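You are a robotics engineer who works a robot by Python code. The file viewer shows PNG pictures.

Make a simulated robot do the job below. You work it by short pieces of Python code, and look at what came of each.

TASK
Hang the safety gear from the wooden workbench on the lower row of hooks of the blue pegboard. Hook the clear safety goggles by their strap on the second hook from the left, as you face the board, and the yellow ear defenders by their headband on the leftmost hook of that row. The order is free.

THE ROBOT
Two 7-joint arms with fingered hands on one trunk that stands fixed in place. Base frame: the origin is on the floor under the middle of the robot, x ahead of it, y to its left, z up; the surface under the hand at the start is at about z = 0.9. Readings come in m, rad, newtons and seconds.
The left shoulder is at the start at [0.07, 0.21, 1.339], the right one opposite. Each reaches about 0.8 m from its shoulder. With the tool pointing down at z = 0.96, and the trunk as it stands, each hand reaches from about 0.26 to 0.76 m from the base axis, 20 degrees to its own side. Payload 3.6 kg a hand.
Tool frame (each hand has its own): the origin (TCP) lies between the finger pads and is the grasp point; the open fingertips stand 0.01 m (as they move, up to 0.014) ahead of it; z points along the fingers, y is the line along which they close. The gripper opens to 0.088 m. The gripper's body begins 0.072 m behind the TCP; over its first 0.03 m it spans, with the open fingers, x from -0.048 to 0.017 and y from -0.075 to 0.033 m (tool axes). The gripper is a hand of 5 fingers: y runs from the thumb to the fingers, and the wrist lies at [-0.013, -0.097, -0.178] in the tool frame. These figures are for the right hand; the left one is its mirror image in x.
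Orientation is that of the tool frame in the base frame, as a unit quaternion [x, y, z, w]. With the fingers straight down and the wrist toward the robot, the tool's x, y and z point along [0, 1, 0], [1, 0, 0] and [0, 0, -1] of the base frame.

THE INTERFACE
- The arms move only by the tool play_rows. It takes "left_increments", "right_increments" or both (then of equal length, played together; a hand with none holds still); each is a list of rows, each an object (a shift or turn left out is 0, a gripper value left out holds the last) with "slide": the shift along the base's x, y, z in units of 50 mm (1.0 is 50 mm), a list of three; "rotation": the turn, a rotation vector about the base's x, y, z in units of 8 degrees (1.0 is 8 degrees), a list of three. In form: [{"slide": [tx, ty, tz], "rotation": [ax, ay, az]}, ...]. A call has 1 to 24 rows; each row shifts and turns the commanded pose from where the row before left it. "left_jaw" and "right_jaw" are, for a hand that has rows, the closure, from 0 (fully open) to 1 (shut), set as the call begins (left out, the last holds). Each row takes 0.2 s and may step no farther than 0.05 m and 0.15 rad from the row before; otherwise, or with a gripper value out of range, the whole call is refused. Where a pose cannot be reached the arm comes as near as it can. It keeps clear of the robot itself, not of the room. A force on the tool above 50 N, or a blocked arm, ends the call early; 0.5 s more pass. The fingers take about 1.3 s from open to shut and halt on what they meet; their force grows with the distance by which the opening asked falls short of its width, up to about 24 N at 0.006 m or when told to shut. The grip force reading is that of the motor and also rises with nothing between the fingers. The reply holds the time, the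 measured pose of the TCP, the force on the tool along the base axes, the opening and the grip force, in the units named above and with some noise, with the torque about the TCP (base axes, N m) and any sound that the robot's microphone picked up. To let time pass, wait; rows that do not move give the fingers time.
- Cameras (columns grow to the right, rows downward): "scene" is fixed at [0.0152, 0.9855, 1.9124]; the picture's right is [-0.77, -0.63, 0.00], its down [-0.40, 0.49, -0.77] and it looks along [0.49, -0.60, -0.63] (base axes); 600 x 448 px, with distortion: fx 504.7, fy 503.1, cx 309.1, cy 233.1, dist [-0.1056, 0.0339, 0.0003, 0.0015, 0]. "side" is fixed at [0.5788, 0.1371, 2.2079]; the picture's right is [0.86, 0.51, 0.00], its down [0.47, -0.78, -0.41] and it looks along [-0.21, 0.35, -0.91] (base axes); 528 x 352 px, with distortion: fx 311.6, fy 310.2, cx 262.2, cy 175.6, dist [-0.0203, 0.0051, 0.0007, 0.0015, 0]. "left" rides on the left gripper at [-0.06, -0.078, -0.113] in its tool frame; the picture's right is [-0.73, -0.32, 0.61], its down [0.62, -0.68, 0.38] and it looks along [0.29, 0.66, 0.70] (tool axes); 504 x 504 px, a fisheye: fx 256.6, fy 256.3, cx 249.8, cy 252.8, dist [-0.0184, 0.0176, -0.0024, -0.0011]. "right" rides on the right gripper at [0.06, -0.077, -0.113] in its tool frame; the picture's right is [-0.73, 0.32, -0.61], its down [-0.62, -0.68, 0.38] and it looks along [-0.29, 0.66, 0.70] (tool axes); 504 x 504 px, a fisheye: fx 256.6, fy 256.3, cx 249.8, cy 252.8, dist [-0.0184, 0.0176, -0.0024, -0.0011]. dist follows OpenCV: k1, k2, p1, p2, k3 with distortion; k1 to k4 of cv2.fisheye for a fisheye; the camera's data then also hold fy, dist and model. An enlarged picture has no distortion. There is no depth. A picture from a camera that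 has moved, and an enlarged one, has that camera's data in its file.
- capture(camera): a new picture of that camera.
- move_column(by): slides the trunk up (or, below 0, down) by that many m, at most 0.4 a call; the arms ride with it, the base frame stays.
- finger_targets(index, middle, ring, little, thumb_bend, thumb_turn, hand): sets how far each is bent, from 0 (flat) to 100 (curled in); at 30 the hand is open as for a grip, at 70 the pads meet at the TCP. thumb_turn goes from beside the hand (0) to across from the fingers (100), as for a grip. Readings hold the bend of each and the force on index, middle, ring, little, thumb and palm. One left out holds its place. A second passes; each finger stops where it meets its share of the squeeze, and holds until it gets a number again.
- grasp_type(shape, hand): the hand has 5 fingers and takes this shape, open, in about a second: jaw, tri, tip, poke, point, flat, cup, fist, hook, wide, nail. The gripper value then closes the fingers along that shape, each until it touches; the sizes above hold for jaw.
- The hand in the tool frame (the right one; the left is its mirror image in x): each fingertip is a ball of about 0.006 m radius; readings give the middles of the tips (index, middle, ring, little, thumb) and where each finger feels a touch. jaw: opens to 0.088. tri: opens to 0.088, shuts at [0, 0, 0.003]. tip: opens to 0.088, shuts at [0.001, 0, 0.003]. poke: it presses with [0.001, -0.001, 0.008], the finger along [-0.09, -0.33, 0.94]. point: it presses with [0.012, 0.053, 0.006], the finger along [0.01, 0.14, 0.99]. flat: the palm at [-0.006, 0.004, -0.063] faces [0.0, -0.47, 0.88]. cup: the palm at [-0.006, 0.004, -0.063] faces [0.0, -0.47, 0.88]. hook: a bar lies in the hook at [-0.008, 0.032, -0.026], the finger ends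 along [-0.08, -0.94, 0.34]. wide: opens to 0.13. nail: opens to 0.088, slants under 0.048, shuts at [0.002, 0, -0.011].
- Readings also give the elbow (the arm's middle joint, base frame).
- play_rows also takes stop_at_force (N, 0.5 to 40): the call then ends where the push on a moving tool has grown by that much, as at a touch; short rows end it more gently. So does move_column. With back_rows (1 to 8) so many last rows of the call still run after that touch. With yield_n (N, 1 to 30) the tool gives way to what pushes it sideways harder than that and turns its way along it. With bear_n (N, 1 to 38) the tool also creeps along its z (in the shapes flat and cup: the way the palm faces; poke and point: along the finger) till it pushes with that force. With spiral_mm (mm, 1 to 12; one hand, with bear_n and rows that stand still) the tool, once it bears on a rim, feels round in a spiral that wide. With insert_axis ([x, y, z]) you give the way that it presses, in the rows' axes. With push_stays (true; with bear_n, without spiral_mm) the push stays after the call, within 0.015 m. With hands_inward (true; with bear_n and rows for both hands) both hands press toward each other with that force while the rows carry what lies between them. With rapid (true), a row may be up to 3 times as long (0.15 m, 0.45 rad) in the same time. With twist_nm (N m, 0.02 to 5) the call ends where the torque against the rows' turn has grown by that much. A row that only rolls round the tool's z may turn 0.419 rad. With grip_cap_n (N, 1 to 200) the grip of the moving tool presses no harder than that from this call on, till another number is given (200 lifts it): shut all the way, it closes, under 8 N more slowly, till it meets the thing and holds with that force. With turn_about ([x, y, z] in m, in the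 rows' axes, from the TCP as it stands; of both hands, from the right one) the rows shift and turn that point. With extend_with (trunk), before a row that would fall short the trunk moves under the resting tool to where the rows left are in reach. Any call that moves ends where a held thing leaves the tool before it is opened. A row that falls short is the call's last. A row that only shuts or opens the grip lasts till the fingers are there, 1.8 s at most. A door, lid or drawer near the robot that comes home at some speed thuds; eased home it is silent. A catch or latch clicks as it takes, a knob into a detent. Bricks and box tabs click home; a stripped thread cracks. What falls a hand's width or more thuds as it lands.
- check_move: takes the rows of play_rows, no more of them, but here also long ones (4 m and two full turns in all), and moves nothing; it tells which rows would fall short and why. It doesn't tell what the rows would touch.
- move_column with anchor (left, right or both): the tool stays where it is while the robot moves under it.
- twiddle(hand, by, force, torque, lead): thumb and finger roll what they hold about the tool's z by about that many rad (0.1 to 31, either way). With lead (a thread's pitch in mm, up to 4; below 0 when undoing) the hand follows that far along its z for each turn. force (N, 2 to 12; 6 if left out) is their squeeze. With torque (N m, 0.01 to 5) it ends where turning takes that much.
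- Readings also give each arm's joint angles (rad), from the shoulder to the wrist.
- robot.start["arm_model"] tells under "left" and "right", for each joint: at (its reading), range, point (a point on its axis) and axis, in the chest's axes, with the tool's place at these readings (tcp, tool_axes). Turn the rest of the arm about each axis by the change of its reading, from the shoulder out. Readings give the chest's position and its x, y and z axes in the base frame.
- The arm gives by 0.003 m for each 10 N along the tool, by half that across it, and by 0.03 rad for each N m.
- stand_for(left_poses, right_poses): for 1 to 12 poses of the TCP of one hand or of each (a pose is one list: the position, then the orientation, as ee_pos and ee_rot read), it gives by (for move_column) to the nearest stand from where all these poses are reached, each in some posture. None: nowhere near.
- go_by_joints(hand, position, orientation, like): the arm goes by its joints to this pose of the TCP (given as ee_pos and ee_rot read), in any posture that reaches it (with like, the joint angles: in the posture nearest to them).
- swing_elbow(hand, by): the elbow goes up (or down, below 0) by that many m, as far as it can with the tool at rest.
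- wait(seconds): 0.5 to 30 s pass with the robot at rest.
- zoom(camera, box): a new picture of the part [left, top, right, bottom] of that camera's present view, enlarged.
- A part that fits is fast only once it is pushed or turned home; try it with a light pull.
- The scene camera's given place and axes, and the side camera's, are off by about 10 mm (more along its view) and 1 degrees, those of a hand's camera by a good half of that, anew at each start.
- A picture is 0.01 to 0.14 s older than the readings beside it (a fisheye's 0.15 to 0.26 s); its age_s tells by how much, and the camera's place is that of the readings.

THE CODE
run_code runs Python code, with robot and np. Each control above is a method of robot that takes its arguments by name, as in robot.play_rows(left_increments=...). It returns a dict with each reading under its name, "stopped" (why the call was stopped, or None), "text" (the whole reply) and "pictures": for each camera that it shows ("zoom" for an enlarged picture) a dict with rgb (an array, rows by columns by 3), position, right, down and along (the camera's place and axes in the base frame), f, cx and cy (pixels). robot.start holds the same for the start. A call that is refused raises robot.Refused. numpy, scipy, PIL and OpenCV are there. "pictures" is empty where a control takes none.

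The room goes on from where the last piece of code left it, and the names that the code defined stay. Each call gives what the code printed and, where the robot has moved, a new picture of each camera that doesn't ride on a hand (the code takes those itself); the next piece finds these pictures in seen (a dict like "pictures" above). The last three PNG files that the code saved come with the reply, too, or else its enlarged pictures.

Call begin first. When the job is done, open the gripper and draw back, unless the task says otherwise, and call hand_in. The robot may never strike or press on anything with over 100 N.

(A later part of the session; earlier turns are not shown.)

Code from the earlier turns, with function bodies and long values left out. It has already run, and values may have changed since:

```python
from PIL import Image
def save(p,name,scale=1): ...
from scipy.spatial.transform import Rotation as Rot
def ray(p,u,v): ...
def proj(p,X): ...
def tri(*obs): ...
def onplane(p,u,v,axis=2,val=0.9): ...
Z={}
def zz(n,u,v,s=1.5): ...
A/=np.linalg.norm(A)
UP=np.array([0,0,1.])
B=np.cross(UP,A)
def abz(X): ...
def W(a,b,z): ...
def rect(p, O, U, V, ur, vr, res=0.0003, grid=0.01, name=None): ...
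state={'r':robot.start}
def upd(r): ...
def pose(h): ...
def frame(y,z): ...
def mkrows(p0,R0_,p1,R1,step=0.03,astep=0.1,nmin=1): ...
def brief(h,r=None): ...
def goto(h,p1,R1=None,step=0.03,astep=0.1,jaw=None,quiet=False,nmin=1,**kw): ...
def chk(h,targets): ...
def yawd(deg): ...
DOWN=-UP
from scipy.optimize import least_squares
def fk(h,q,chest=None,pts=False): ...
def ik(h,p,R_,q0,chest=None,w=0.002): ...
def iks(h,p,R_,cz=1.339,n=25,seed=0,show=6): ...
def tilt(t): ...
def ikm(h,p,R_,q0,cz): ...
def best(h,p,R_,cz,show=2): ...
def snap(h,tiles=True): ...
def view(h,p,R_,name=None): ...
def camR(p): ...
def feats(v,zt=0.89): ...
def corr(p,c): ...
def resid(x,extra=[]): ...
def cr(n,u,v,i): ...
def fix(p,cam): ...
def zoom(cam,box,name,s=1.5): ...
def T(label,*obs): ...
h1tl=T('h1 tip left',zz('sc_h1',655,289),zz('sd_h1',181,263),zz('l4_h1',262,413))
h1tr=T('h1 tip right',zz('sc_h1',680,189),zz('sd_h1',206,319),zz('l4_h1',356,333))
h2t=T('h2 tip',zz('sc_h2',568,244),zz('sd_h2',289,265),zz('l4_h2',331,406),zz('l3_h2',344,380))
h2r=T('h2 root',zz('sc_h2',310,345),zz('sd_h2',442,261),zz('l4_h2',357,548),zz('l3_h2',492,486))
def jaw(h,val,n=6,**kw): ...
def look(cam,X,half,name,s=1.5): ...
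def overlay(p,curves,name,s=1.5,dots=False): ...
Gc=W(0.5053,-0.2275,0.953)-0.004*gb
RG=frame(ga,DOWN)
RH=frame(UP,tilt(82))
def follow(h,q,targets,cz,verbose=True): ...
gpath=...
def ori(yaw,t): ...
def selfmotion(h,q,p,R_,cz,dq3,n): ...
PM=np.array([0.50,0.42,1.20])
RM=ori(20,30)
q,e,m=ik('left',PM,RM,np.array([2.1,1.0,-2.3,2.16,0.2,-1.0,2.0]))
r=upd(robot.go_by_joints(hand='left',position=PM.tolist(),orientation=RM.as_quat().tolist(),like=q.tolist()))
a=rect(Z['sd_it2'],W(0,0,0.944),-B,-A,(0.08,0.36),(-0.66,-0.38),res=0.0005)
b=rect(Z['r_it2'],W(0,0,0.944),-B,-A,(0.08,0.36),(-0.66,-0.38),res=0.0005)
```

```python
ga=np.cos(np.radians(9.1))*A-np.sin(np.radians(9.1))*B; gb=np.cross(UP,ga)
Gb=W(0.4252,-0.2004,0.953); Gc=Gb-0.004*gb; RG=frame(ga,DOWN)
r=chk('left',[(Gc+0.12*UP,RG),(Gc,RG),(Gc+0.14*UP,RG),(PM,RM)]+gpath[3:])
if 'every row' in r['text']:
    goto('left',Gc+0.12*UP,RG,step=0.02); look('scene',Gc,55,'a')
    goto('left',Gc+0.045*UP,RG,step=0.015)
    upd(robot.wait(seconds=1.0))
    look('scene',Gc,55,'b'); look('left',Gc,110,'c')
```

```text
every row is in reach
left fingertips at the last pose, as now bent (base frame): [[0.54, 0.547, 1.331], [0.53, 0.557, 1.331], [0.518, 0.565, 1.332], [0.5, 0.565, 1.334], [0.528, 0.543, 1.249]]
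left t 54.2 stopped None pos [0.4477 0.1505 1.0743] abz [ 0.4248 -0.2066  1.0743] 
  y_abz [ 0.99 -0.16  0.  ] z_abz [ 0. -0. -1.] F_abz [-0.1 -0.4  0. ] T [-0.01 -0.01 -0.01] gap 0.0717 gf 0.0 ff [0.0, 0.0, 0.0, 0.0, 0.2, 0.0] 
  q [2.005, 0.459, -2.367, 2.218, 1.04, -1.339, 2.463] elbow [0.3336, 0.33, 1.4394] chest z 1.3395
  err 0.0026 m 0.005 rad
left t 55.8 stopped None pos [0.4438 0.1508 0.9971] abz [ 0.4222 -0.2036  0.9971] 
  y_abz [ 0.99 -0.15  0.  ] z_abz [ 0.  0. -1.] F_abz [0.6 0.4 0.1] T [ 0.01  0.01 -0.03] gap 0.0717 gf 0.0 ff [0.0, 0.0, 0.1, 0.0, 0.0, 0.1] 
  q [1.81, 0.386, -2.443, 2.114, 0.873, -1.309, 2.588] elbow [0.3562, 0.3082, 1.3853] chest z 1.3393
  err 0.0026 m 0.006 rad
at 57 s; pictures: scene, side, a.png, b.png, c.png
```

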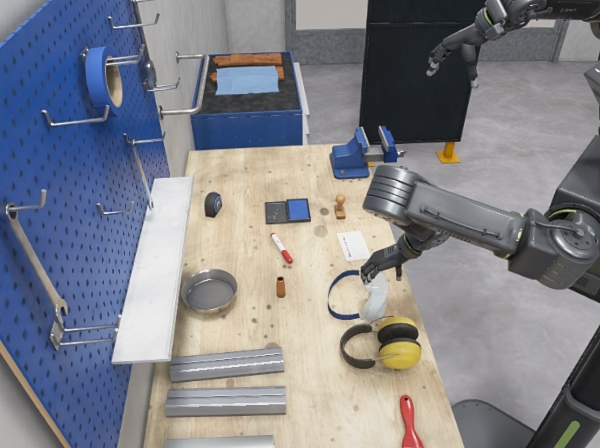

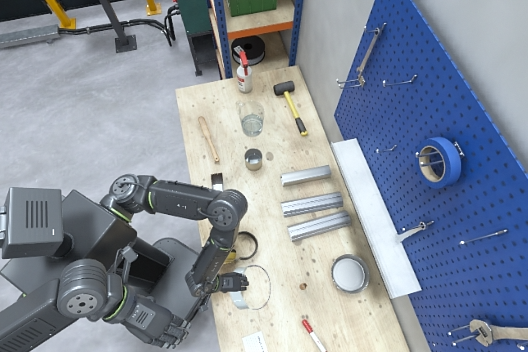

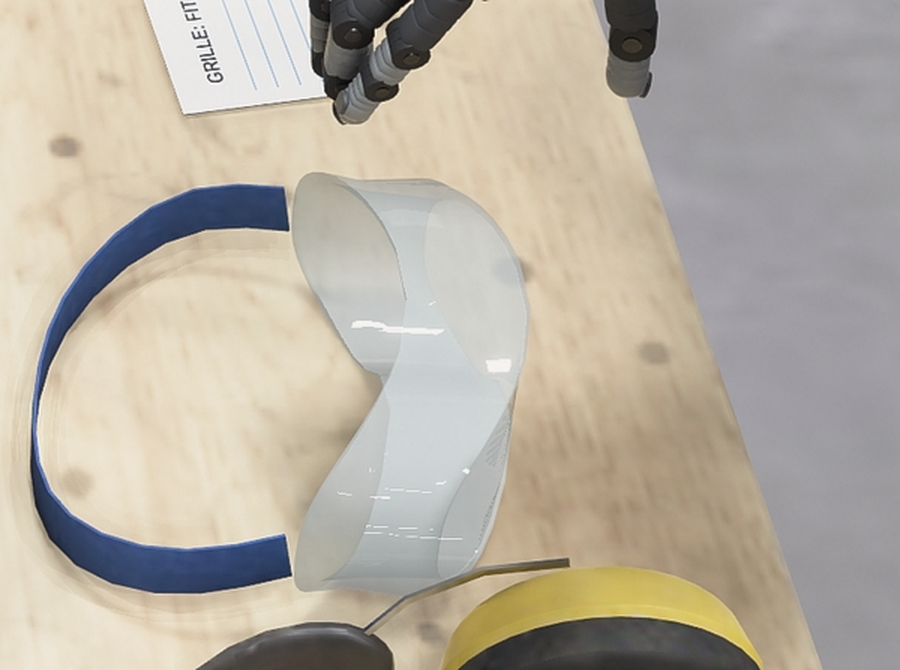

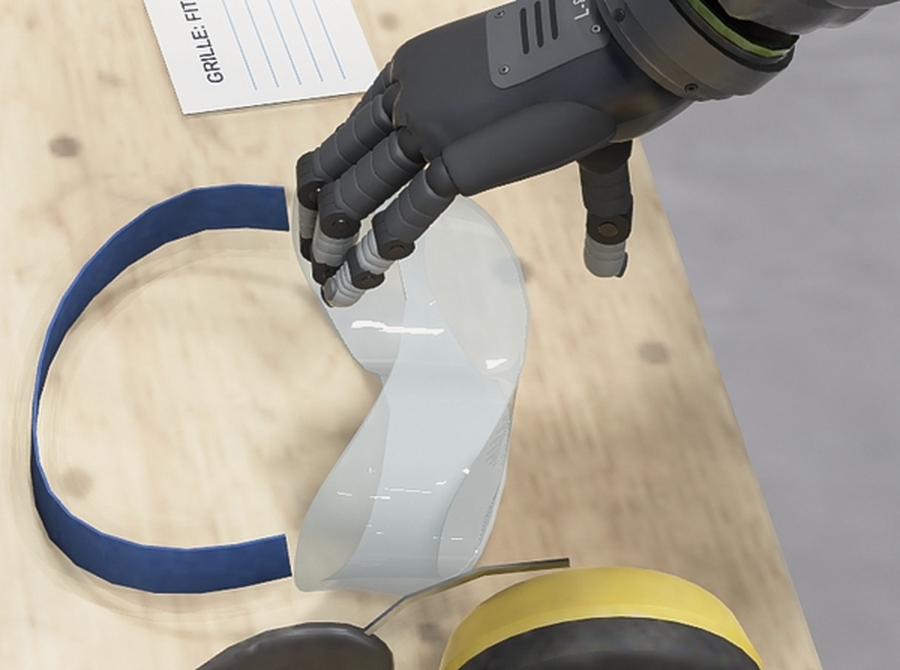

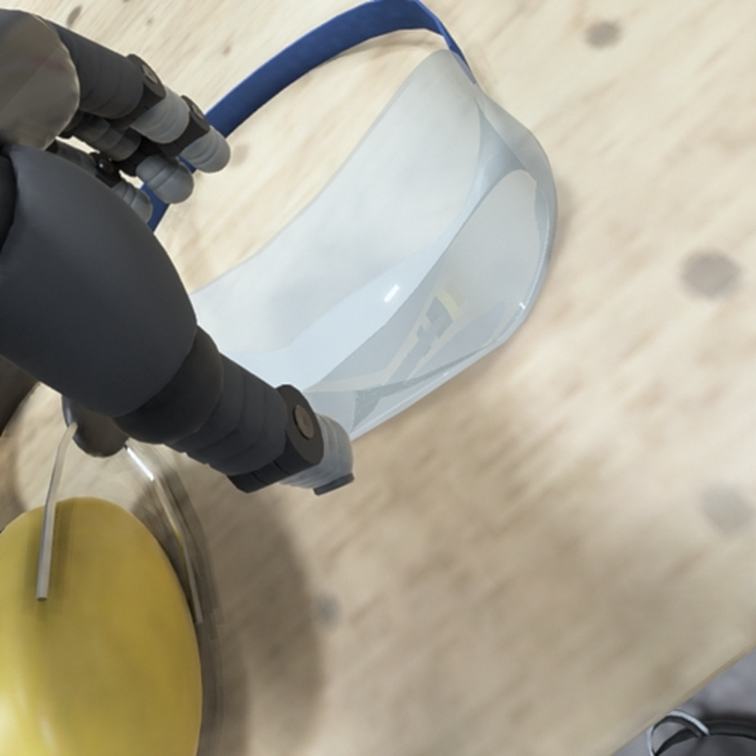

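```python
r=goto('left',Gc,RG,step=0.008,stop_at_force=4)
look('scene',Gc,55,'a')
if not r['stopped']:
    r=jaw('left',1.0,n=10,grip_cap_n=7); print(r['text'][:900]); brief('left')
    look('scene',Gc,55,'b'); look('left',Gc,110,'c')
```

```text
left t 59.1 stopped None pos [0.4474 0.1538 0.9528] abz [ 0.4269 -0.204   0.9528] 
  y_abz [ 0.99 -0.15  0.  ] z_abz [ 0.  0. -1.] F_abz [0.9 0.2 0.3] T [-0.01  0.01  0.  ] gap 0.0717 gf 0.1 ff [0.0, 0.0, 0.0, 0.1, 0.1, 0.0] 
  q [1.707, 0.354, -2.482, 2.019, 0.794, -1.272, 2.623] elbow [0.3642, 0.3028, 1.3523] chest z 1.333
  err 0.0023 m 0.006 rad
clock: 62.2
left_ee_pos: [0.4473, 0.154, 0.9528]
left_ee_rot: [0.456, 0.89, 0.0, 0.0]
left_contact_force: [-0.4, 0.0, 0.5]
left_mean force: [-0.04, 0.26, -0.03]
left_torque: [0.03, 0.01, -0.01]
left_finger_gap: 0.0386
left_grasp_force: 4.8
left_shape: jaw
left_bend: [59.0, 63.0, 59.0, 51.0, 46.0, 99.0]
left_finger forces: [2.4, 2.0, 0.6, 0.0, 4.9, 0.0]
left_fingertips: [[-0.0052, 0.0189, 0.0029], [0.0098, 0.0133, 0.0032], [0.0226, 0.018, -0.0008], [0.0361, 0.0295, -0.0098], [-0.0009, -0.0361, 0.0034]]
left_touch: [[-0.0072, 0.0152, 0.0031], [0.01, 0.0092, 0.0027], [0.0242, 0.0131, 0.001], -, [0.0008, -0.0324, 0.0027]]
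left_joint angles: [1.705, 0.354, -2.482, 2.019, 0.794, -1.274, 2.623]
left_elbow: [0.3642, 0.3028, 1.3523]
right_ee_pos: [0.4101, 0.0287, 1.5041]
right_ee_rot: [0.707, 0.707, -0.002, 0.0]
right_contact_force: [0.1, -1.1, 0.2]
right_mean force: [-0.11, 0.09, -0.07]
right_to
left t 62.2 stopped None pos [0.4473 0.154  0.9528] abz [ 0.4269 -0.2038  0.9528] 
  y_abz [ 0.99 -0.15  0.  ] z_abz [ 0.  0. -1.] F_abz [-0.3  0.3  0.5] T [ 0.03 -0.01 -0.01] gap 0.0386 gf 4.8 ff [2.4, 2.0, 0.6, 0.0, 4.9, 0.0] 
  q [1.705, 0.354, -2.482, 2.019, 0.794, -1.274, 2.623] elbow [0.3642, 0.3028, 1.3523] chest z 1.333
at 62 s; pictures: scene, side, a.png, b.png, c.png
```

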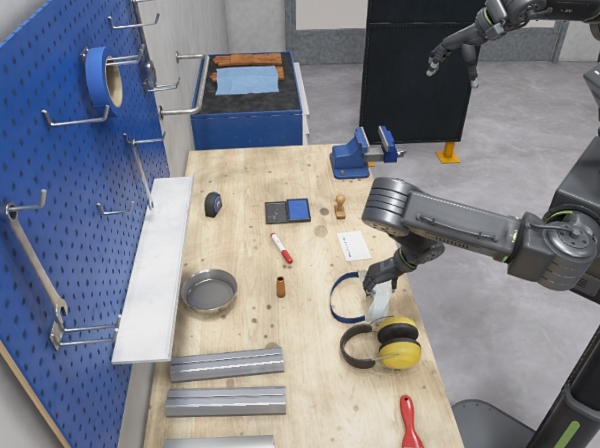

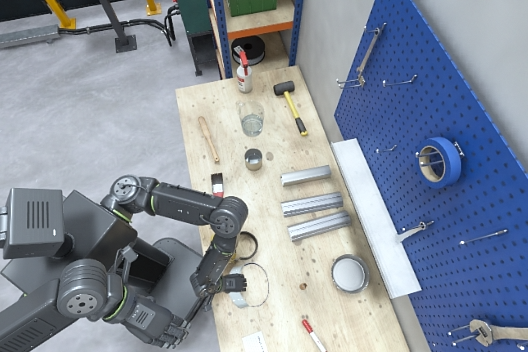

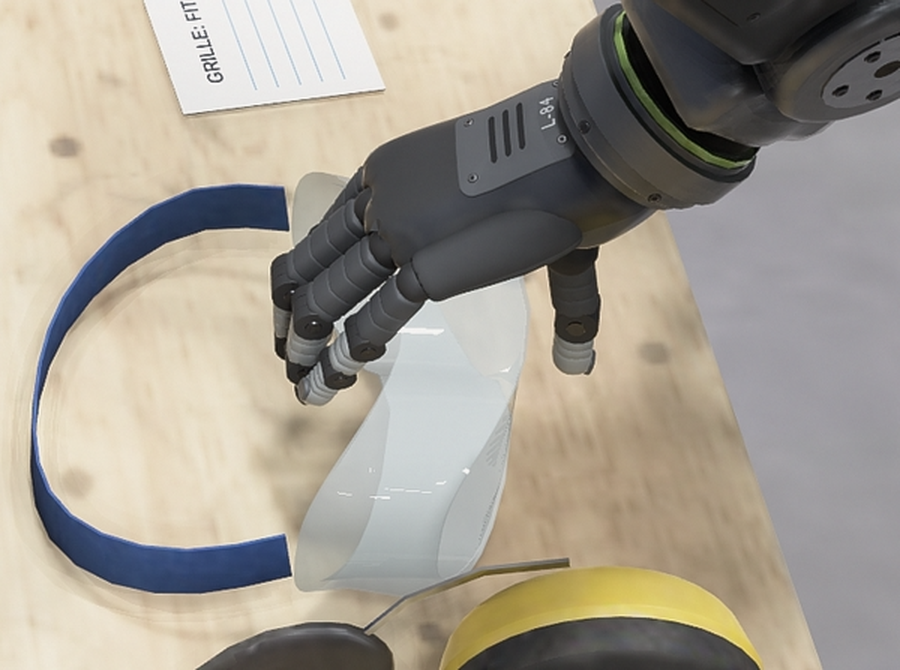

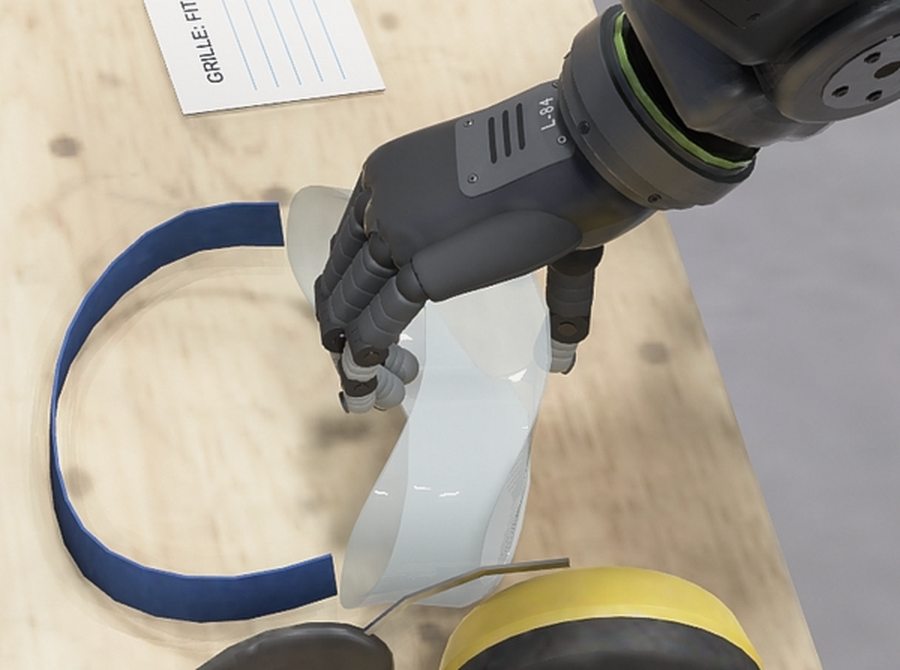

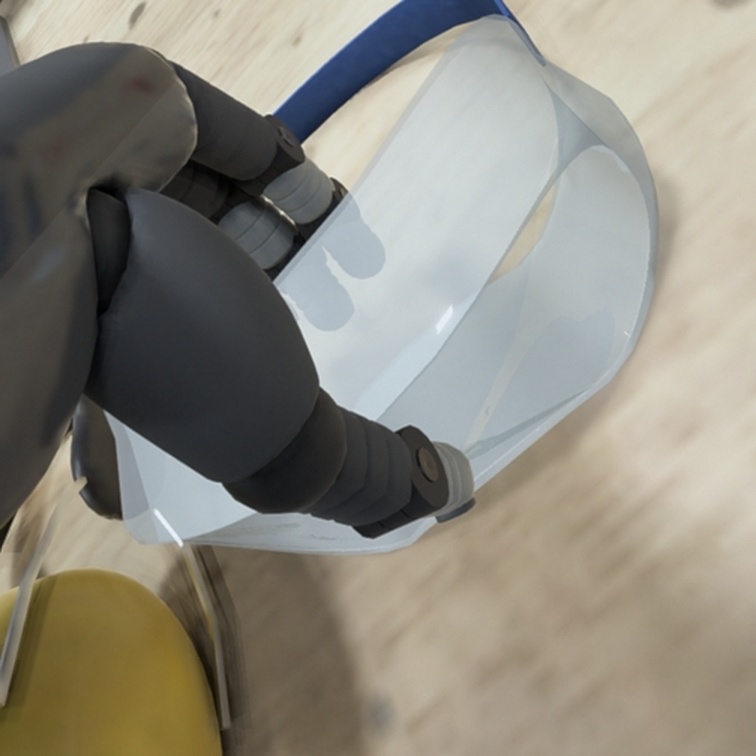

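```python
r=jaw('left',1.0,n=6,grip_cap_n=12); brief('left'); print(r['left_fingertips'],r.get('left_touch'))
P,R_=pose('left')
r=goto('left',P+0.04*UP,R_,step=0.008); r=upd(robot.wait(seconds=1.0)); print(r['left_fingertips'],r.get('left_touch'),r['left_contact_force'],r.get('left_mean force'))
look('scene',Gc+0.03*UP,55,'b'); look('left',Gc+0.04*UP,110,'c');
```

```text
left t 64.0 stopped None pos [0.4475 0.1539 0.9528] abz [ 0.427  -0.204   0.9528] 
  y_abz [ 0.99 -0.16  0.  ] z_abz [ 0.  0. -1.] F_abz [ 0.7 -0.3  1.6] T [0.01 0.01 0.  ] gap 0.0368 gf 8.5 ff [4.5, 3.7, 0.9, 0.0, 8.8, 0.1] 
  q [1.707, 0.356, -2.484, 2.019, 0.789, -1.271, 2.618] elbow [0.3642, 0.3028, 1.3523] chest z 1.333
[[-0.005, 0.0188, 0.0023], [0.0093, 0.0134, 0.0044], [0.0226, 0.018, -0.0008], [0.0366, 0.0271, -0.0091], [-0.0009, -0.0361, 0.0034]] [[-0.0074, 0.0151, 0.0025], [0.0103, 0.0095, 0.0035], [0.0238, 0.0133, -0.0001], None, [0.0009, -0.031, 0.0031]]
left t 65.7 stopped None pos [0.4479 0.1546 0.9911] abz [ 0.4278 -0.2038  0.9911] 
  y_abz [ 0.99 -0.16  0.  ] z_abz [ 0.  0. -1.] F_abz [ 0.3  0.  -0.7] T [ 0.01  0.01 -0.03] gap 0.0346 gf 11.9 ff [5.6, 4.8, 1.6, 0.0, 11.9, 0.0] 
  q [1.794, 0.389, -2.459, 2.093, 0.846, -1.29, 2.583] elbow [0.3596, 0.3118, 1.3814] chest z 1.3403
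  err 0.0019 m 0.000 rad
[[-0.005, 0.0188, 0.0023], [0.0093, 0.0134, 0.0044], [0.0227, 0.0194, 0.0], [0.036, 0.0246, -0.0094], [0.001, -0.035, 0.0027]] [[-0.0074, 0.0156, 0.0032], [0.0096, 0.0094, 0.0039], [0.0248, 0.0146, -0.0002], None, [0.0005, -0.0311, 0.0024]] [-0.2, -0.4, -0.4] [-0.02, 0.16, -0.84]
at 67 s; pictures: scene, side, b.png, c.png
```

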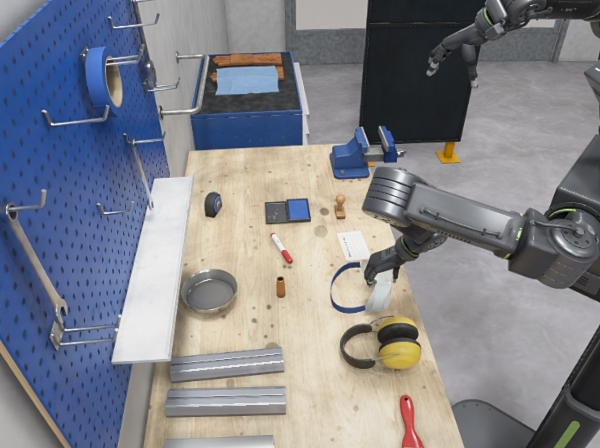

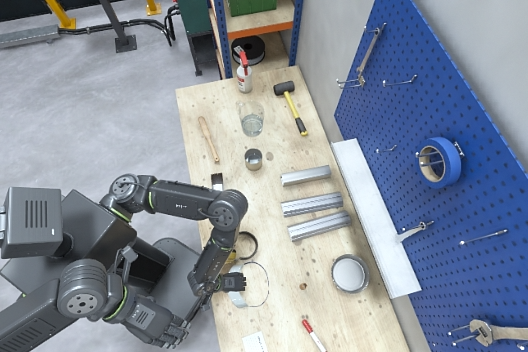

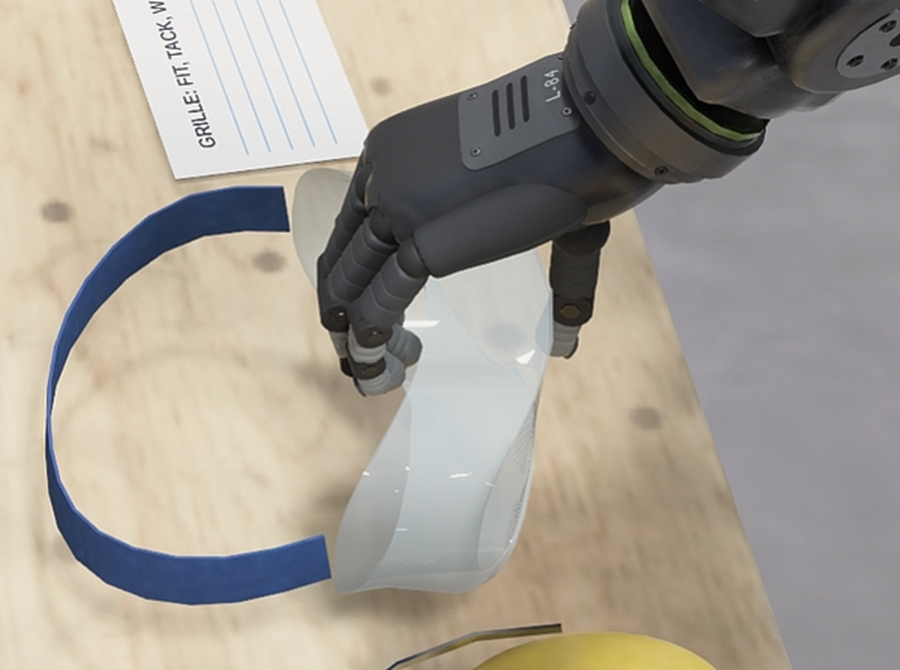

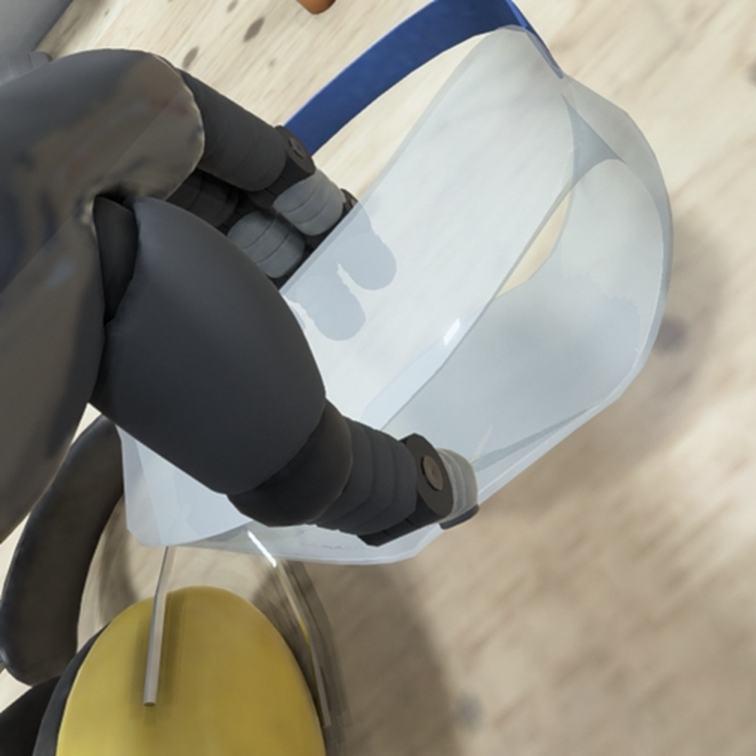

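```python
P,R_=pose('left')
goto('left',P+0.11*UP,R_,step=0.015,quiet=True)
goto('left',PM,RM,step=0.015,astep=0.05); print(state['r']['left_fingertips'])
PH=W(0.75,0.017,1.345)
r=chk('left',[(PH,RH)]+gpath[4:])
if 'every row' in r['text']:
    goto('left',PH,RH,step=0.015,astep=0.05); r=upd(robot.wait(seconds=1.0)); print(r['left_fingertips'],r.get('left_mean force'))
    X=PH+0.06*UP+0.02*A
    look('scene',X,85,'sc_g'); look('side',X,45,'sd_g'); look('right',X,50,'r_g')
```

```text
left t 73.9 stopped None pos [0.5012 0.419  1.2018] abz [ 0.6511 -0.0526  1.2018] 
  y_abz [ 0.79 -0.36  0.5 ] z_abz [ 0.45 -0.21 -0.87] F_abz [ 0.2  0.4 -1.1] T [ 0.01  0.01 -0.01] gap 0.0362 gf 11.9 ff [6.3, 6.0, 1.0, 0.1, 12.3, 0.0] 
  q [2.222, 1.648, -2.311, 2.257, 0.36, -1.018, 1.356] elbow [0.0818, 0.5178, 1.322] chest z 1.339
  err 0.0024 m 0.003 rad
[[-0.0047, 0.0168, 0.0022], [0.0096, 0.0116, 0.0031], [0.0213, 0.0183, 0.0012], [0.0355, 0.022, -0.0099], [0.0004, -0.0357, 0.0029]]
every row is in reach
left fingertips at the last pose, as now bent (base frame): [[0.537, 0.546, 1.305], [0.526, 0.556, 1.3], [0.517, 0.564, 1.306], [0.5, 0.566, 1.311], [0.529, 0.545, 1.252]]
left t 78.5 stopped None pos [0.5225 0.5372 1.346 ] abz [0.7492 0.0168 1.346 ] 
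  y_abz [0.14 0.   0.99] z_abz [ 0.99 -0.01 -0.14] F_abz [-0.3 -0.4 -1.3] T [ 0.03  0.03 -0.02] gap 0.0354 gf 11.7 ff [5.6, 4.8, 2.1, 0.2, 13.2, 0.0] 
  q [2.079, 1.525, -2.306, 2.002, -0.646, -1.41, 1.922] elbow [0.1121, 0.5171, 1.3391] chest z 1.3388
  err 0.0013 m 0.007 rad
[[-0.0036, 0.0185, 0.0028], [0.0087, 0.0121, 0.0046], [0.0227, 0.0172, 0.001], [0.0355, 0.022, -0.0099], [0.0014, -0.0365, 0.0027]] [0.17, -0.17, -0.65]
at 79 s; pictures: scene, side, sc_g.png, sd_g.png, r_g.png
```

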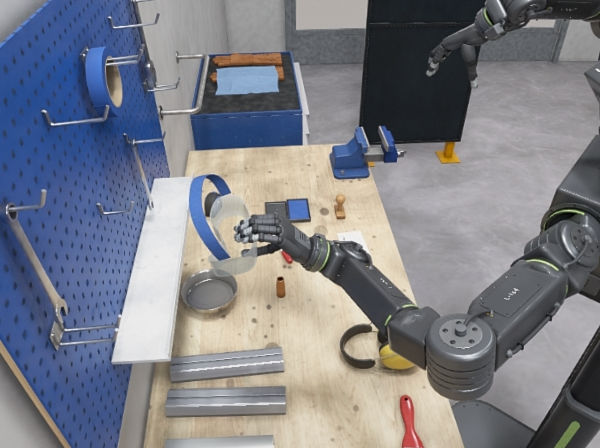

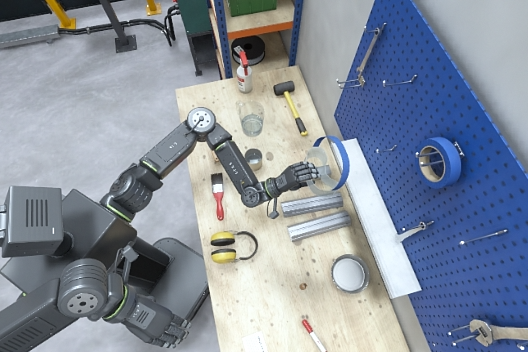

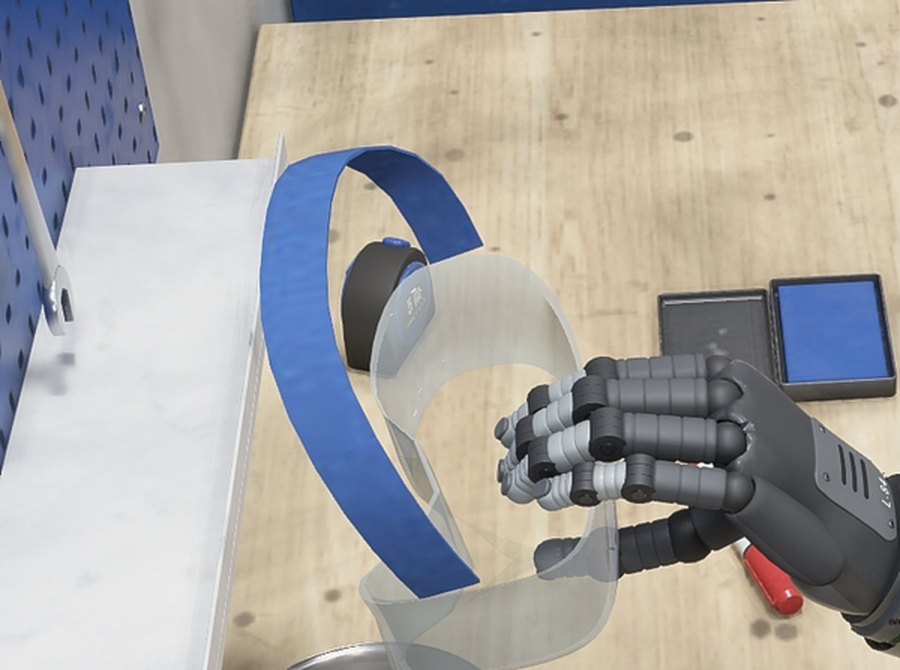

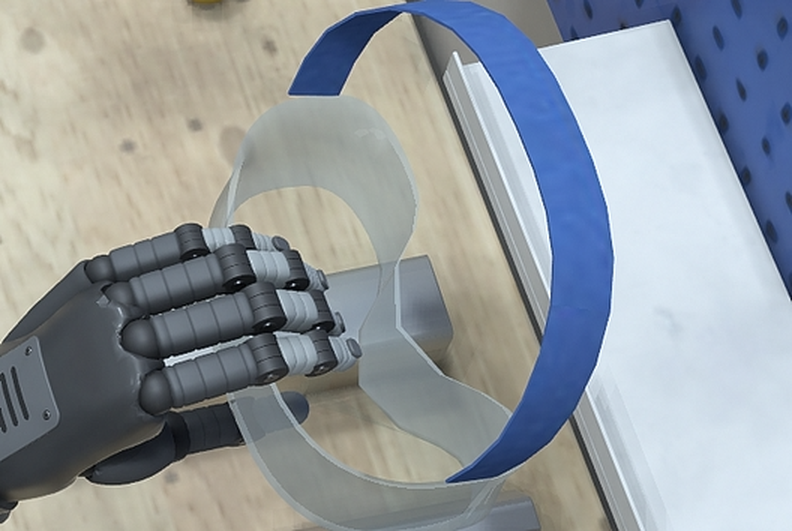

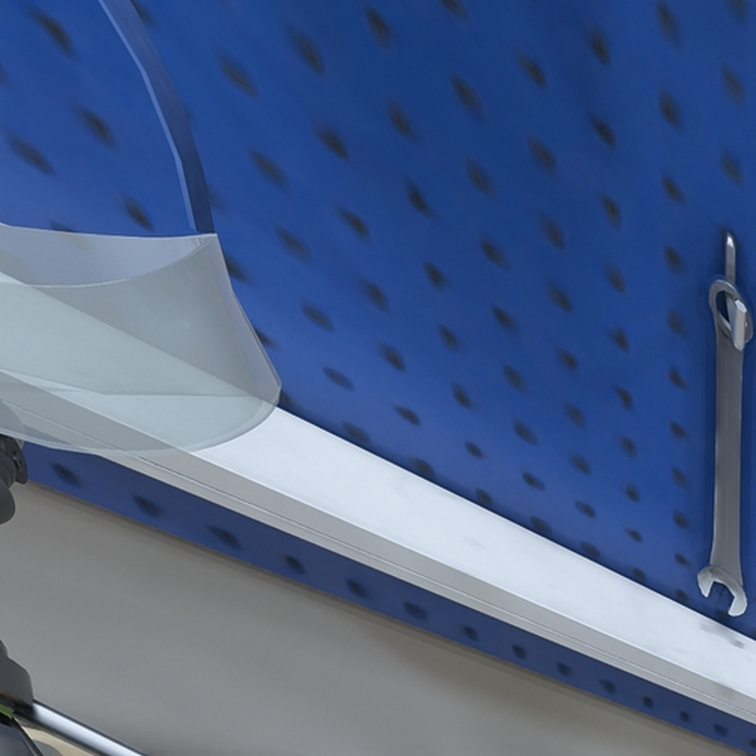

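```python
LF=T('L front',zz('sc_g',479,581),zz('sd_g',289,94)); LR=T('L rear',zz('sc_g',419,598),zz('sd_g',338,96))
RF=T('R front',zz('sc_g',483,245),zz('sd_g',446,480),zz('r_g',191,228)); RR=T('R rear',zz('sc_g',431,263),zz('r_g',213,233))
# strap outline from the first top view, in the goggles' own frame
sp=np.array([(82,225),(83,170),(100,120),(135,82),(185,60),(240,53),(300,58),(350,72),(400,95),(440,125),(468,170),(478,215),(470,250),(455,291)],float)
sab=np.stack([0.66-sp[:,1]*0.0004,-(0.13+sp[:,0]*0.0004)],1)
mid=(sab[0]+sab[-1])/2; eb=sab[0]-sab[-1]; eb/=np.linalg.norm(eb); ea=np.array([eb[1],-eb[0]])
sl=np.stack([(sab-mid)@eb,(sab-mid)@ea],1); print(sl.round(4))
def strap(O,Rm,w): return O+sl[:,0:1]*Rm[:,0]+sl[:,1:2]*Rm[:,1]+w*Rm[:,2]
def seg_dist(px,q):
    a_=px[:-1]; d=px[1:]-a_; t=np.clip(((q-a_)*d).sum(1)/(d*d).sum(1),0,1); return np.min(np.linalg.norm(a_+t[:,None]*d-q,axis=1))
def fitstrap(pts,corners,O0,R0_):
    def f(x):
        O=O0+x[:3]; Rm=Rot.from_rotvec(x[3:6]).as_matrix()@R0_; hw=x[6]; out=[]
        for n,sg,lst in pts:
            px=(proj(Z[n],strap(O,Rm,sg*hw))+.5)*1.5-.5
            out+=[seg_dist(px,np.array(q,float)) for q in lst]
        for n,sg,idx,q in corners:
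            out+=list((proj(Z[n],strap(O,Rm,sg*hw)[idx])[0]+.5)*1.5-.5-np.array(q))
        return np.array(out)
    s_=least_squares(f,np.r_[np.zeros(6),0.009],loss='soft_l1',f_scale=2,x_scale=0.01); x=s_.x
    print('rms',np.sqrt(np.mean(s_.fun**2)),'hw',x[6]); return O0+x[:3],Rot.from_rotvec(x[3:6]).as_matrix()@R0_,x[6]
R0g=np.stack([B,UP,A],1)
Og,Rg,hw=fitstrap([('sc_g',-1,[(333,190),(326,270),(335,350),(380,445),(430,515),(450,185),(420,158)]),('sc_g',1,[(272,200),(260,280),(272,370),(315,470),(365,545),(400,215)]),
  ('sd_g',-1,[(325,30),(470,50),(520,140),(550,240),(548,320),(520,400),(480,455)]),('sd_g',1,[(365,40),(520,30),(575,120),(610,230),(606,320),(575,410),(530,458)])],
  [('sc_g',-1,0,(479,581)),('sc_g',1,0,(419,598)),('sc_g',-1,-1,(483,245)),('sc_g',1,-1,(431,263)),('sd_g',-1,0,(289,94)),('sd_g',1,0,(338,96)),('sd_g',-1,-1,(446,480))],(LF+LR+RF+RR)/4,R0g)
print('O',abz(Og),'axes',abz(Rg.T),'apex',abz(Og+0.079*Rg[:,1]))
P,R_=pose('left'); Og_t=R_.inv().apply(Og-P); Rg_t=R_.as_matrix().T@Rg; print(Og_t,Rg_t)
overlay(Z['sc_g'],[strap(Og,Rg,hw),strap(Og,Rg,-hw)],'a.png');
```

```text
L front [0.4723 0.6082 1.3788] abz [0.7632 0.1026 1.3788] [0.0003, 0.0003]
L rear [0.4864 0.6203 1.372 ] abz [0.7817 0.1013 1.372 ] [0.0002, 0.0002]
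R front [0.5805 0.5005 1.3931] abz [ 0.7648 -0.0501  1.3931] [0.0004, 0.0005, 0.0002]
R rear [0.5933 0.5131 1.3866] abz [ 0.7828 -0.0501  1.3866] [0.0001, 0.0001]
[[ 0.0758 -0.    ]
 [ 0.0792  0.0217]
 [ 0.076   0.0426]
 [ 0.0648  0.06  ]
 [ 0.0467  0.0722]
 [ 0.0255  0.0788]
 [ 0.0015  0.081 ]
 [-0.0191  0.0789]
 [-0.0404  0.0734]
 [-0.0583  0.0643]
 [-0.0724  0.0486]
 [-0.0795  0.0315]
 [-0.0788  0.0172]
 [-0.0758  0.    ]]
rms 6.3156144152556095 hw 0.011362568338730481
O [0.7724 0.0258 1.3867] axes [[-0.0133  0.9964 -0.0842]
 [ 0.4902  0.0799  0.8679]
 [ 0.8715 -0.0297 -0.4895]] apex [0.8112 0.0321 1.4553]
[0.00863721 0.0438599  0.01725122] [[ 0.99681032  0.07583433 -0.02486652]
 [-0.07969046  0.92895498 -0.36151359]
 [-0.00431526  0.3623421   0.93203518]]
at 79 s; pictures: a.png
```

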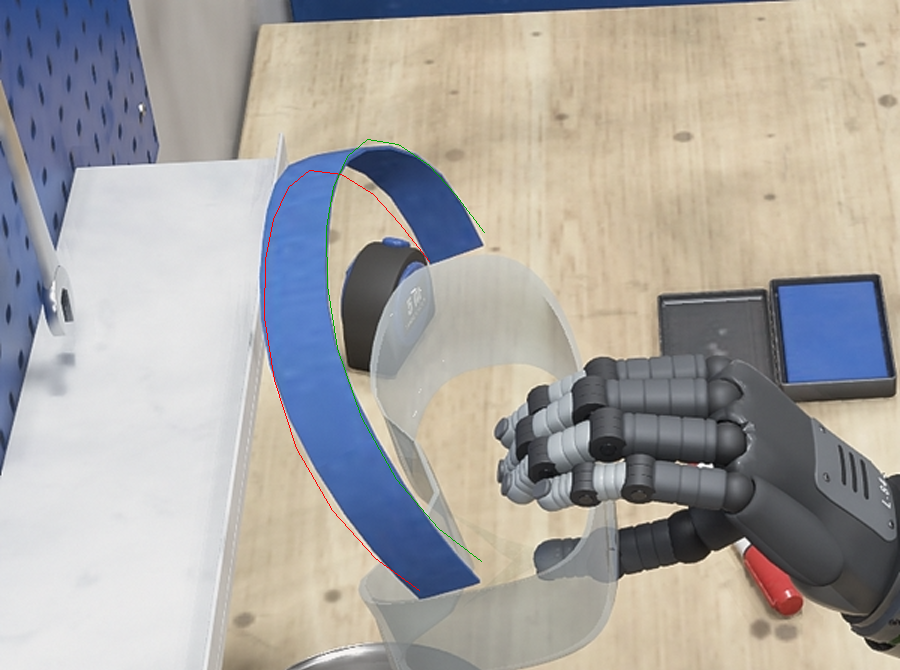

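```python
def strap2(O,Rm,w,sh,sc): return O+sl[:,0:1]*Rm[:,0]+sc*sl[:,1:2]*Rm[:,1]+(w+sh*sl[:,1:2])*Rm[:,2]
def fitstrap2(pts,corners,O0,R0_):
    def f(x):
        O=O0+x[:3]; Rm=Rot.from_rotvec(x[3:6]).as_matrix()@R0_; hw=x[6]; out=[]
        for n,sg,lst in pts:
            px=(proj(Z[n],strap2(O,Rm,sg*hw,x[7],x[8]))+.5)*1.5-.5
            out+=[seg_dist(px,np.array(q,float)) for q in lst]
        for n,sg,idx,q in corners:
            out+=list((proj(Z[n],strap2(O,Rm,sg*hw,x[7],x[8])[idx])[0]+.5)*1.5-.5-np.array(q))
        return np.array(out)
    s_=least_squares(f,np.r_[np.zeros(6),0.01,0.1,1],loss='soft_l1',f_scale=2,x_scale=0.01); x=s_.x
    print('rms',np.sqrt(np.mean(s_.fun**2)),x[6:]); return O0+x[:3],Rot.from_rotvec(x[3:6]).as_matrix()@R0_,x[6],x[7],x[8]
Og,Rg,hw,sh,sc=fitstrap2([('sc_g',-1,[(333,190),(326,270),(335,350),(380,445),(430,515),(450,185),(420,158)]),('sc_g',1,[(272,200),(260,280),(272,370),(315,470),(365,545),(400,215)]),
  ('sd_g',-1,[(325,30),(470,50),(520,140),(550,240),(548,320),(520,400),(480,455)]),('sd_g',1,[(365,40),(520,30),(575,120),(610,230),(606,320),(575,410),(530,458)])],
  [('sc_g',-1,0,(479,581)),('sc_g',1,0,(419,598)),('sc_g',-1,-1,(483,245)),('sc_g',1,-1,(431,263)),('sd_g',-1,0,(289,94)),('sd_g',1,0,(338,96)),('sd_g',-1,-1,(446,480))],Og,Rg)
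print('O',abz(Og),'axes',abz(Rg.T),'apex',abz(strap2(Og,Rg,0,sh,sc)[6]))
P,R_=pose('left'); Og_t=R_.inv().apply(Og-P); Rg_t=R_.as_matrix().T@Rg; print(Og_t,Rg_t)
overlay(Z['sc_g'],[strap2(Og,Rg,hw,sh,sc),strap2(Og,Rg,-hw,sh,sc)],'a.png');overlay(Z['sd_g'],[strap2(Og,Rg,hw,sh,sc),strap2(Og,Rg,-hw,sh,sc)],'b.png');
T('nose lens edge',zz('sc_g',440,495),zz('sd_g',400,328)); 
```

```text
rms 3.449877352252207 [0.01051253 0.12768097 1.11436976]
O [0.7726 0.0258 1.383 ] axes [[-0.0108  0.9957 -0.0922]
 [ 0.316   0.0909  0.9444]
 [ 0.9487 -0.019  -0.3156]] apex [0.811  0.0353 1.4649]
[0.00864513 0.04024176 0.01798221] [[ 9.96182994e-01  8.60010044e-02 -1.49422383e-02]
 [-8.72866179e-02  9.80075348e-01 -1.78419056e-01]
 [-6.99698593e-04  1.79042286e-01  9.83841131e-01]]
nose lens edge [0.542  0.5646 1.3448] abz [0.7823 0.0226 1.3448] [0.0012, 0.0012]
at 79 s; pictures: a.png, b.png
```

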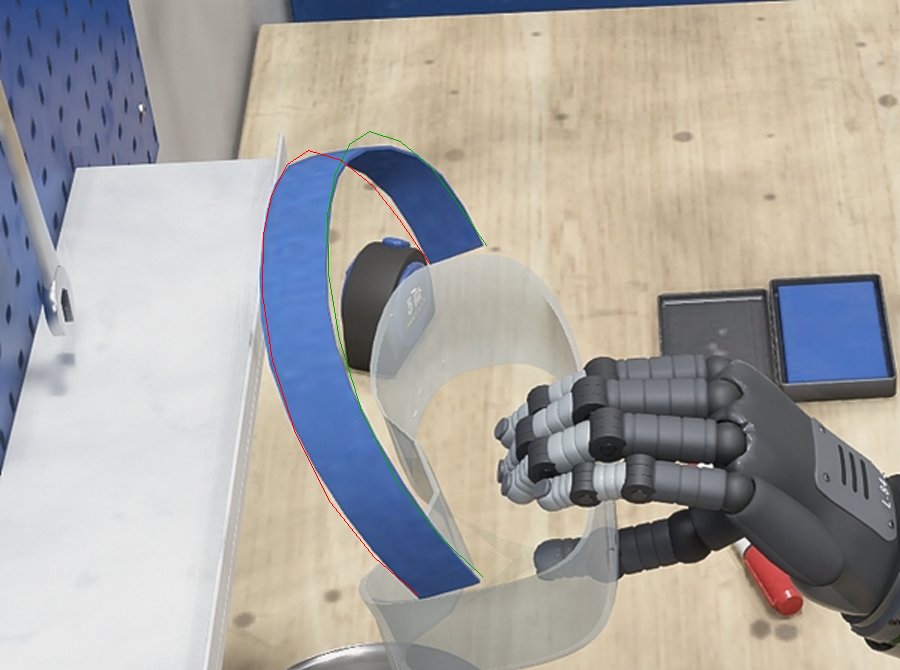

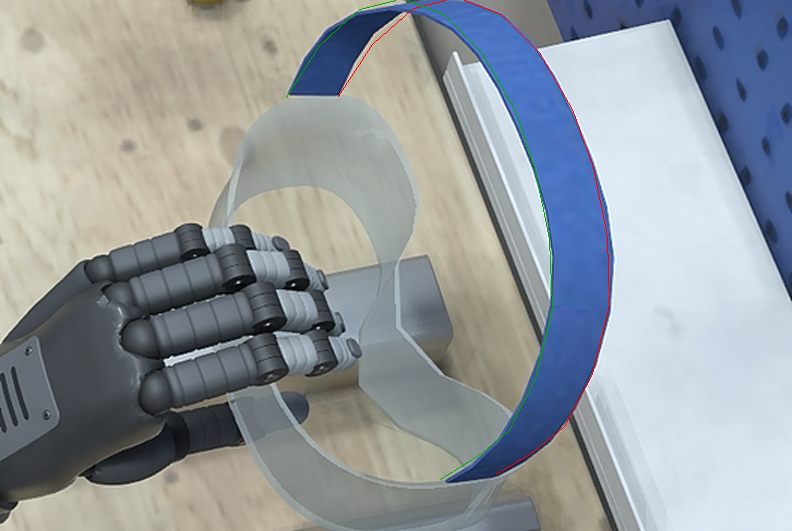

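```python
PR=np.array([0.50,0.03,1.48]); RR_=ori(55,40)
r=chk('right',[(PR,RR_)])
if 'every row' in r['text']:
    goto('right',PR,RR_,step=0.02,astep=0.08); upd(robot.wait(seconds=1.0))
    v=snap('right',tiles=False); save(v['full'],'a.png',1.5)
    look('right',W(0.80,0.03,1.40),60,'r_g2'); look('left',W(0.80,0.03,1.42),130,'l_g2')
```

```text
every row is in reach
right fingertips at the last pose, as now bent (base frame): [[0.516, 0.062, 1.512], [0.528, 0.056, 1.512], [0.539, 0.046, 1.514], [0.543, 0.029, 1.525], [0.477, -0.003, 1.449]]
right t 83.8 stopped None pos [0.4985 0.028  1.4821] abz [ 0.3751 -0.3295  1.4821] 
  y_abz [0.75 0.14 0.64] z_abz [ 0.63  0.12 -0.77] F_abz [-0.3 -0.   0.3] T [-0.    0.03  0.  ] gap 0.0876 gf 0.0 ff [0.0, 0.0, 0.1, 0.0, 0.0, 0.0] 
  q [2.3, 0.712, -1.749, 1.881, -1.473, 0.403, -2.615] elbow [0.2627, -0.3901, 1.5046] chest z 1.3403
  err 0.0033 m 0.003 rad
at 85 s; pictures: scene, side, a.png, r_g2.png, l_g2.png
```

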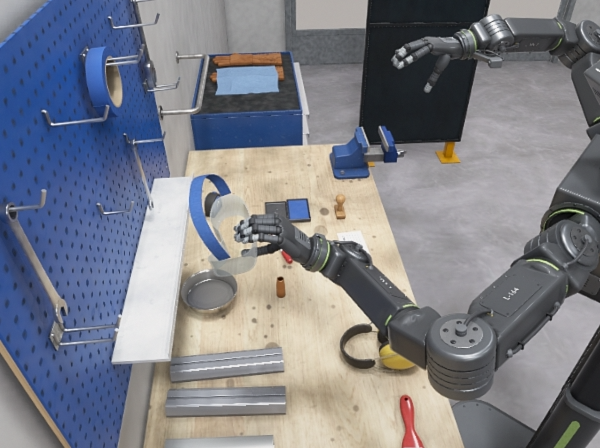

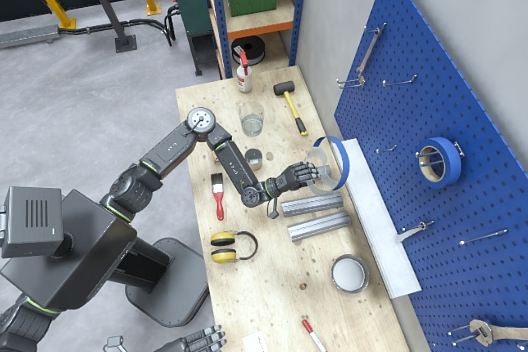

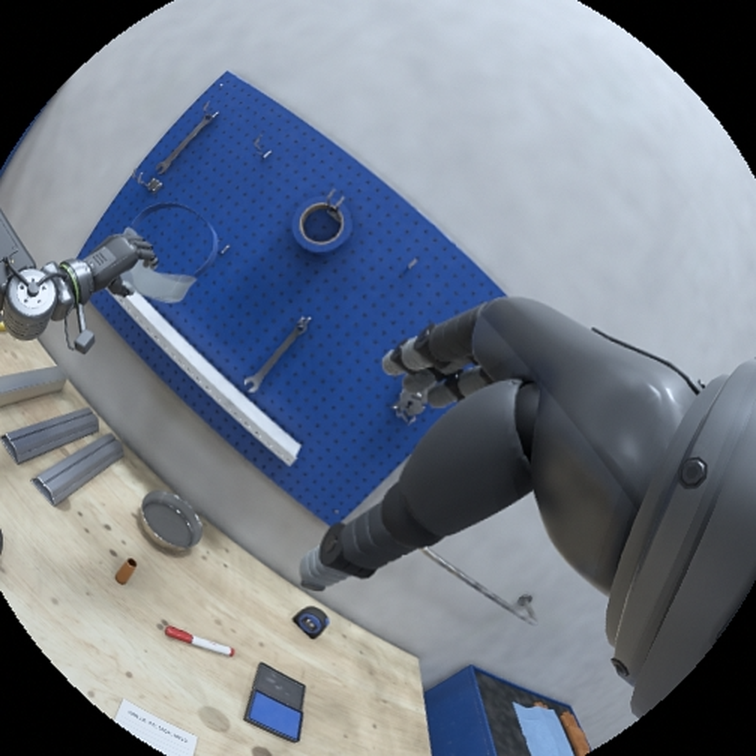

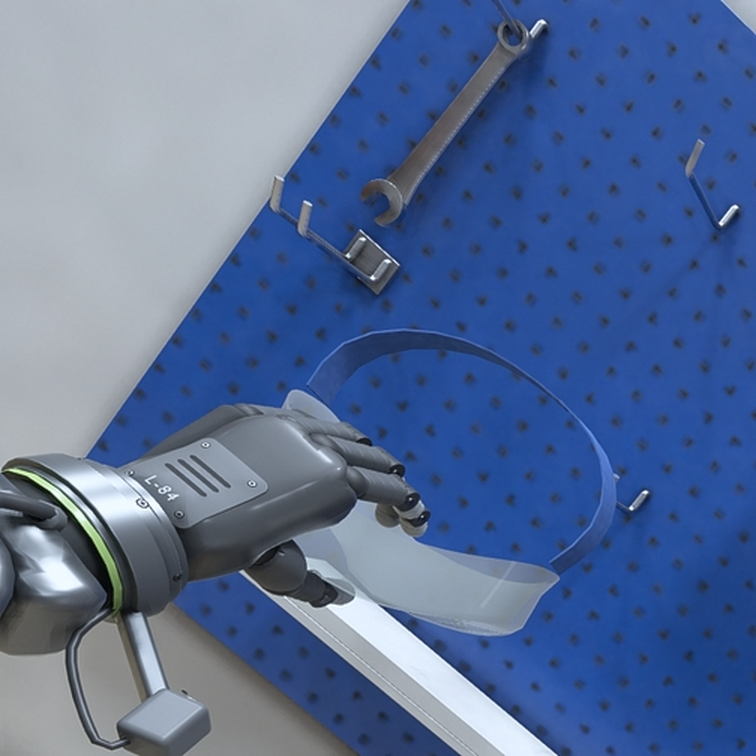

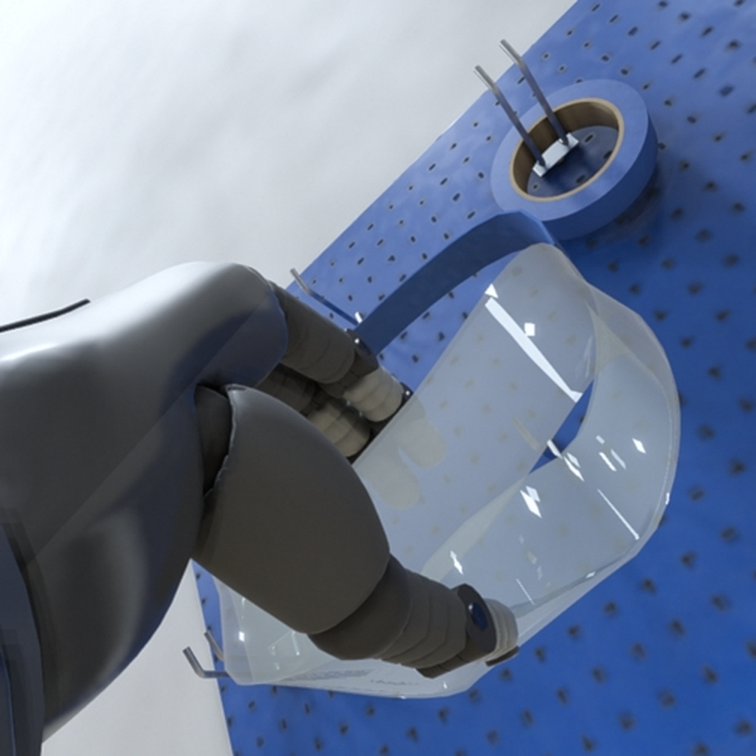

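```python
print((proj(Z['r_g2'],[h1tl,h1tr,h2t,h2r])+.5)*1.5-.5)
def curve3(n1,pts,n2,poly,lo=0.3,hi=0.9):
    out=[]; poly=np.array(poly,float)
    for u,v in pts:
        o,d=ray(*zz(n1,u,v)); ts=np.arange(lo,hi,0.0005); X=o+ts[:,None]*d; px=(proj(Z[n2],X)+.5)*1.5-.5
        e=np.array([seg_dist(poly,q) for q in px]); i=e.argmin(); out.append(X[i]); print((u,v),abz(X[i]),e[i].round(1))
    return np.array(out)
print('front via side'); cf=curve3('r_g2',[(390,331),(440,333),(490,350),(530,377),(565,407),(592,440),(602,480)],'sd_g',[(289,94),(305,57),(325,30),(355,12),(400,10),(440,22),(470,50),(500,95),(520,140),(540,190),(550,240),(551,280),(548,320),(538,360),(520,400),(500,432),(480,455),(446,480)],0.5,0.8)
print('front via scene'); cf2=curve3('r_g2',[(390,331),(440,333),(490,350),(530,377),(565,407)],'sc_g',[(479,581),(430,515),(380,445),(352,395),(335,350),(327,310),(326,270),(328,230),(333,190),(345,165),(365,148)],0.5,0.8)
```

```text
[[279.23239811 174.89896537]
 [307.2823706  199.78712863]
 [616.00153824 472.53480075]
 [629.30010927 508.10545616]]
front via side
(390, 331) [0.7871 0.1011 1.4268] 0.1
(440, 333) [0.7953 0.0853 1.4438] 0.5
(490, 350) [0.8005 0.062  1.4551] 0.2
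(530, 377) [0.8025 0.0372 1.4588] 0.2
(565, 407) [0.8028 0.0122 1.4594] 0.1
(592, 440) [ 0.798  -0.0131  1.4561] 0.4
(602, 480) [ 0.7897 -0.0351  1.4435] 0.3
front via scene
(390, 331) [0.7847 0.0994 1.4272] 0.2
(440, 333) [0.7949 0.085  1.4438] 0.8
(490, 350) [0.8009 0.0623 1.4551] 0.0
(530, 377) [0.802  0.0369 1.4588] 0.1
(565, 407) [0.8023 0.012  1.4594] 0.5
at 85 s; pictures: none, as the robot has not moved
```

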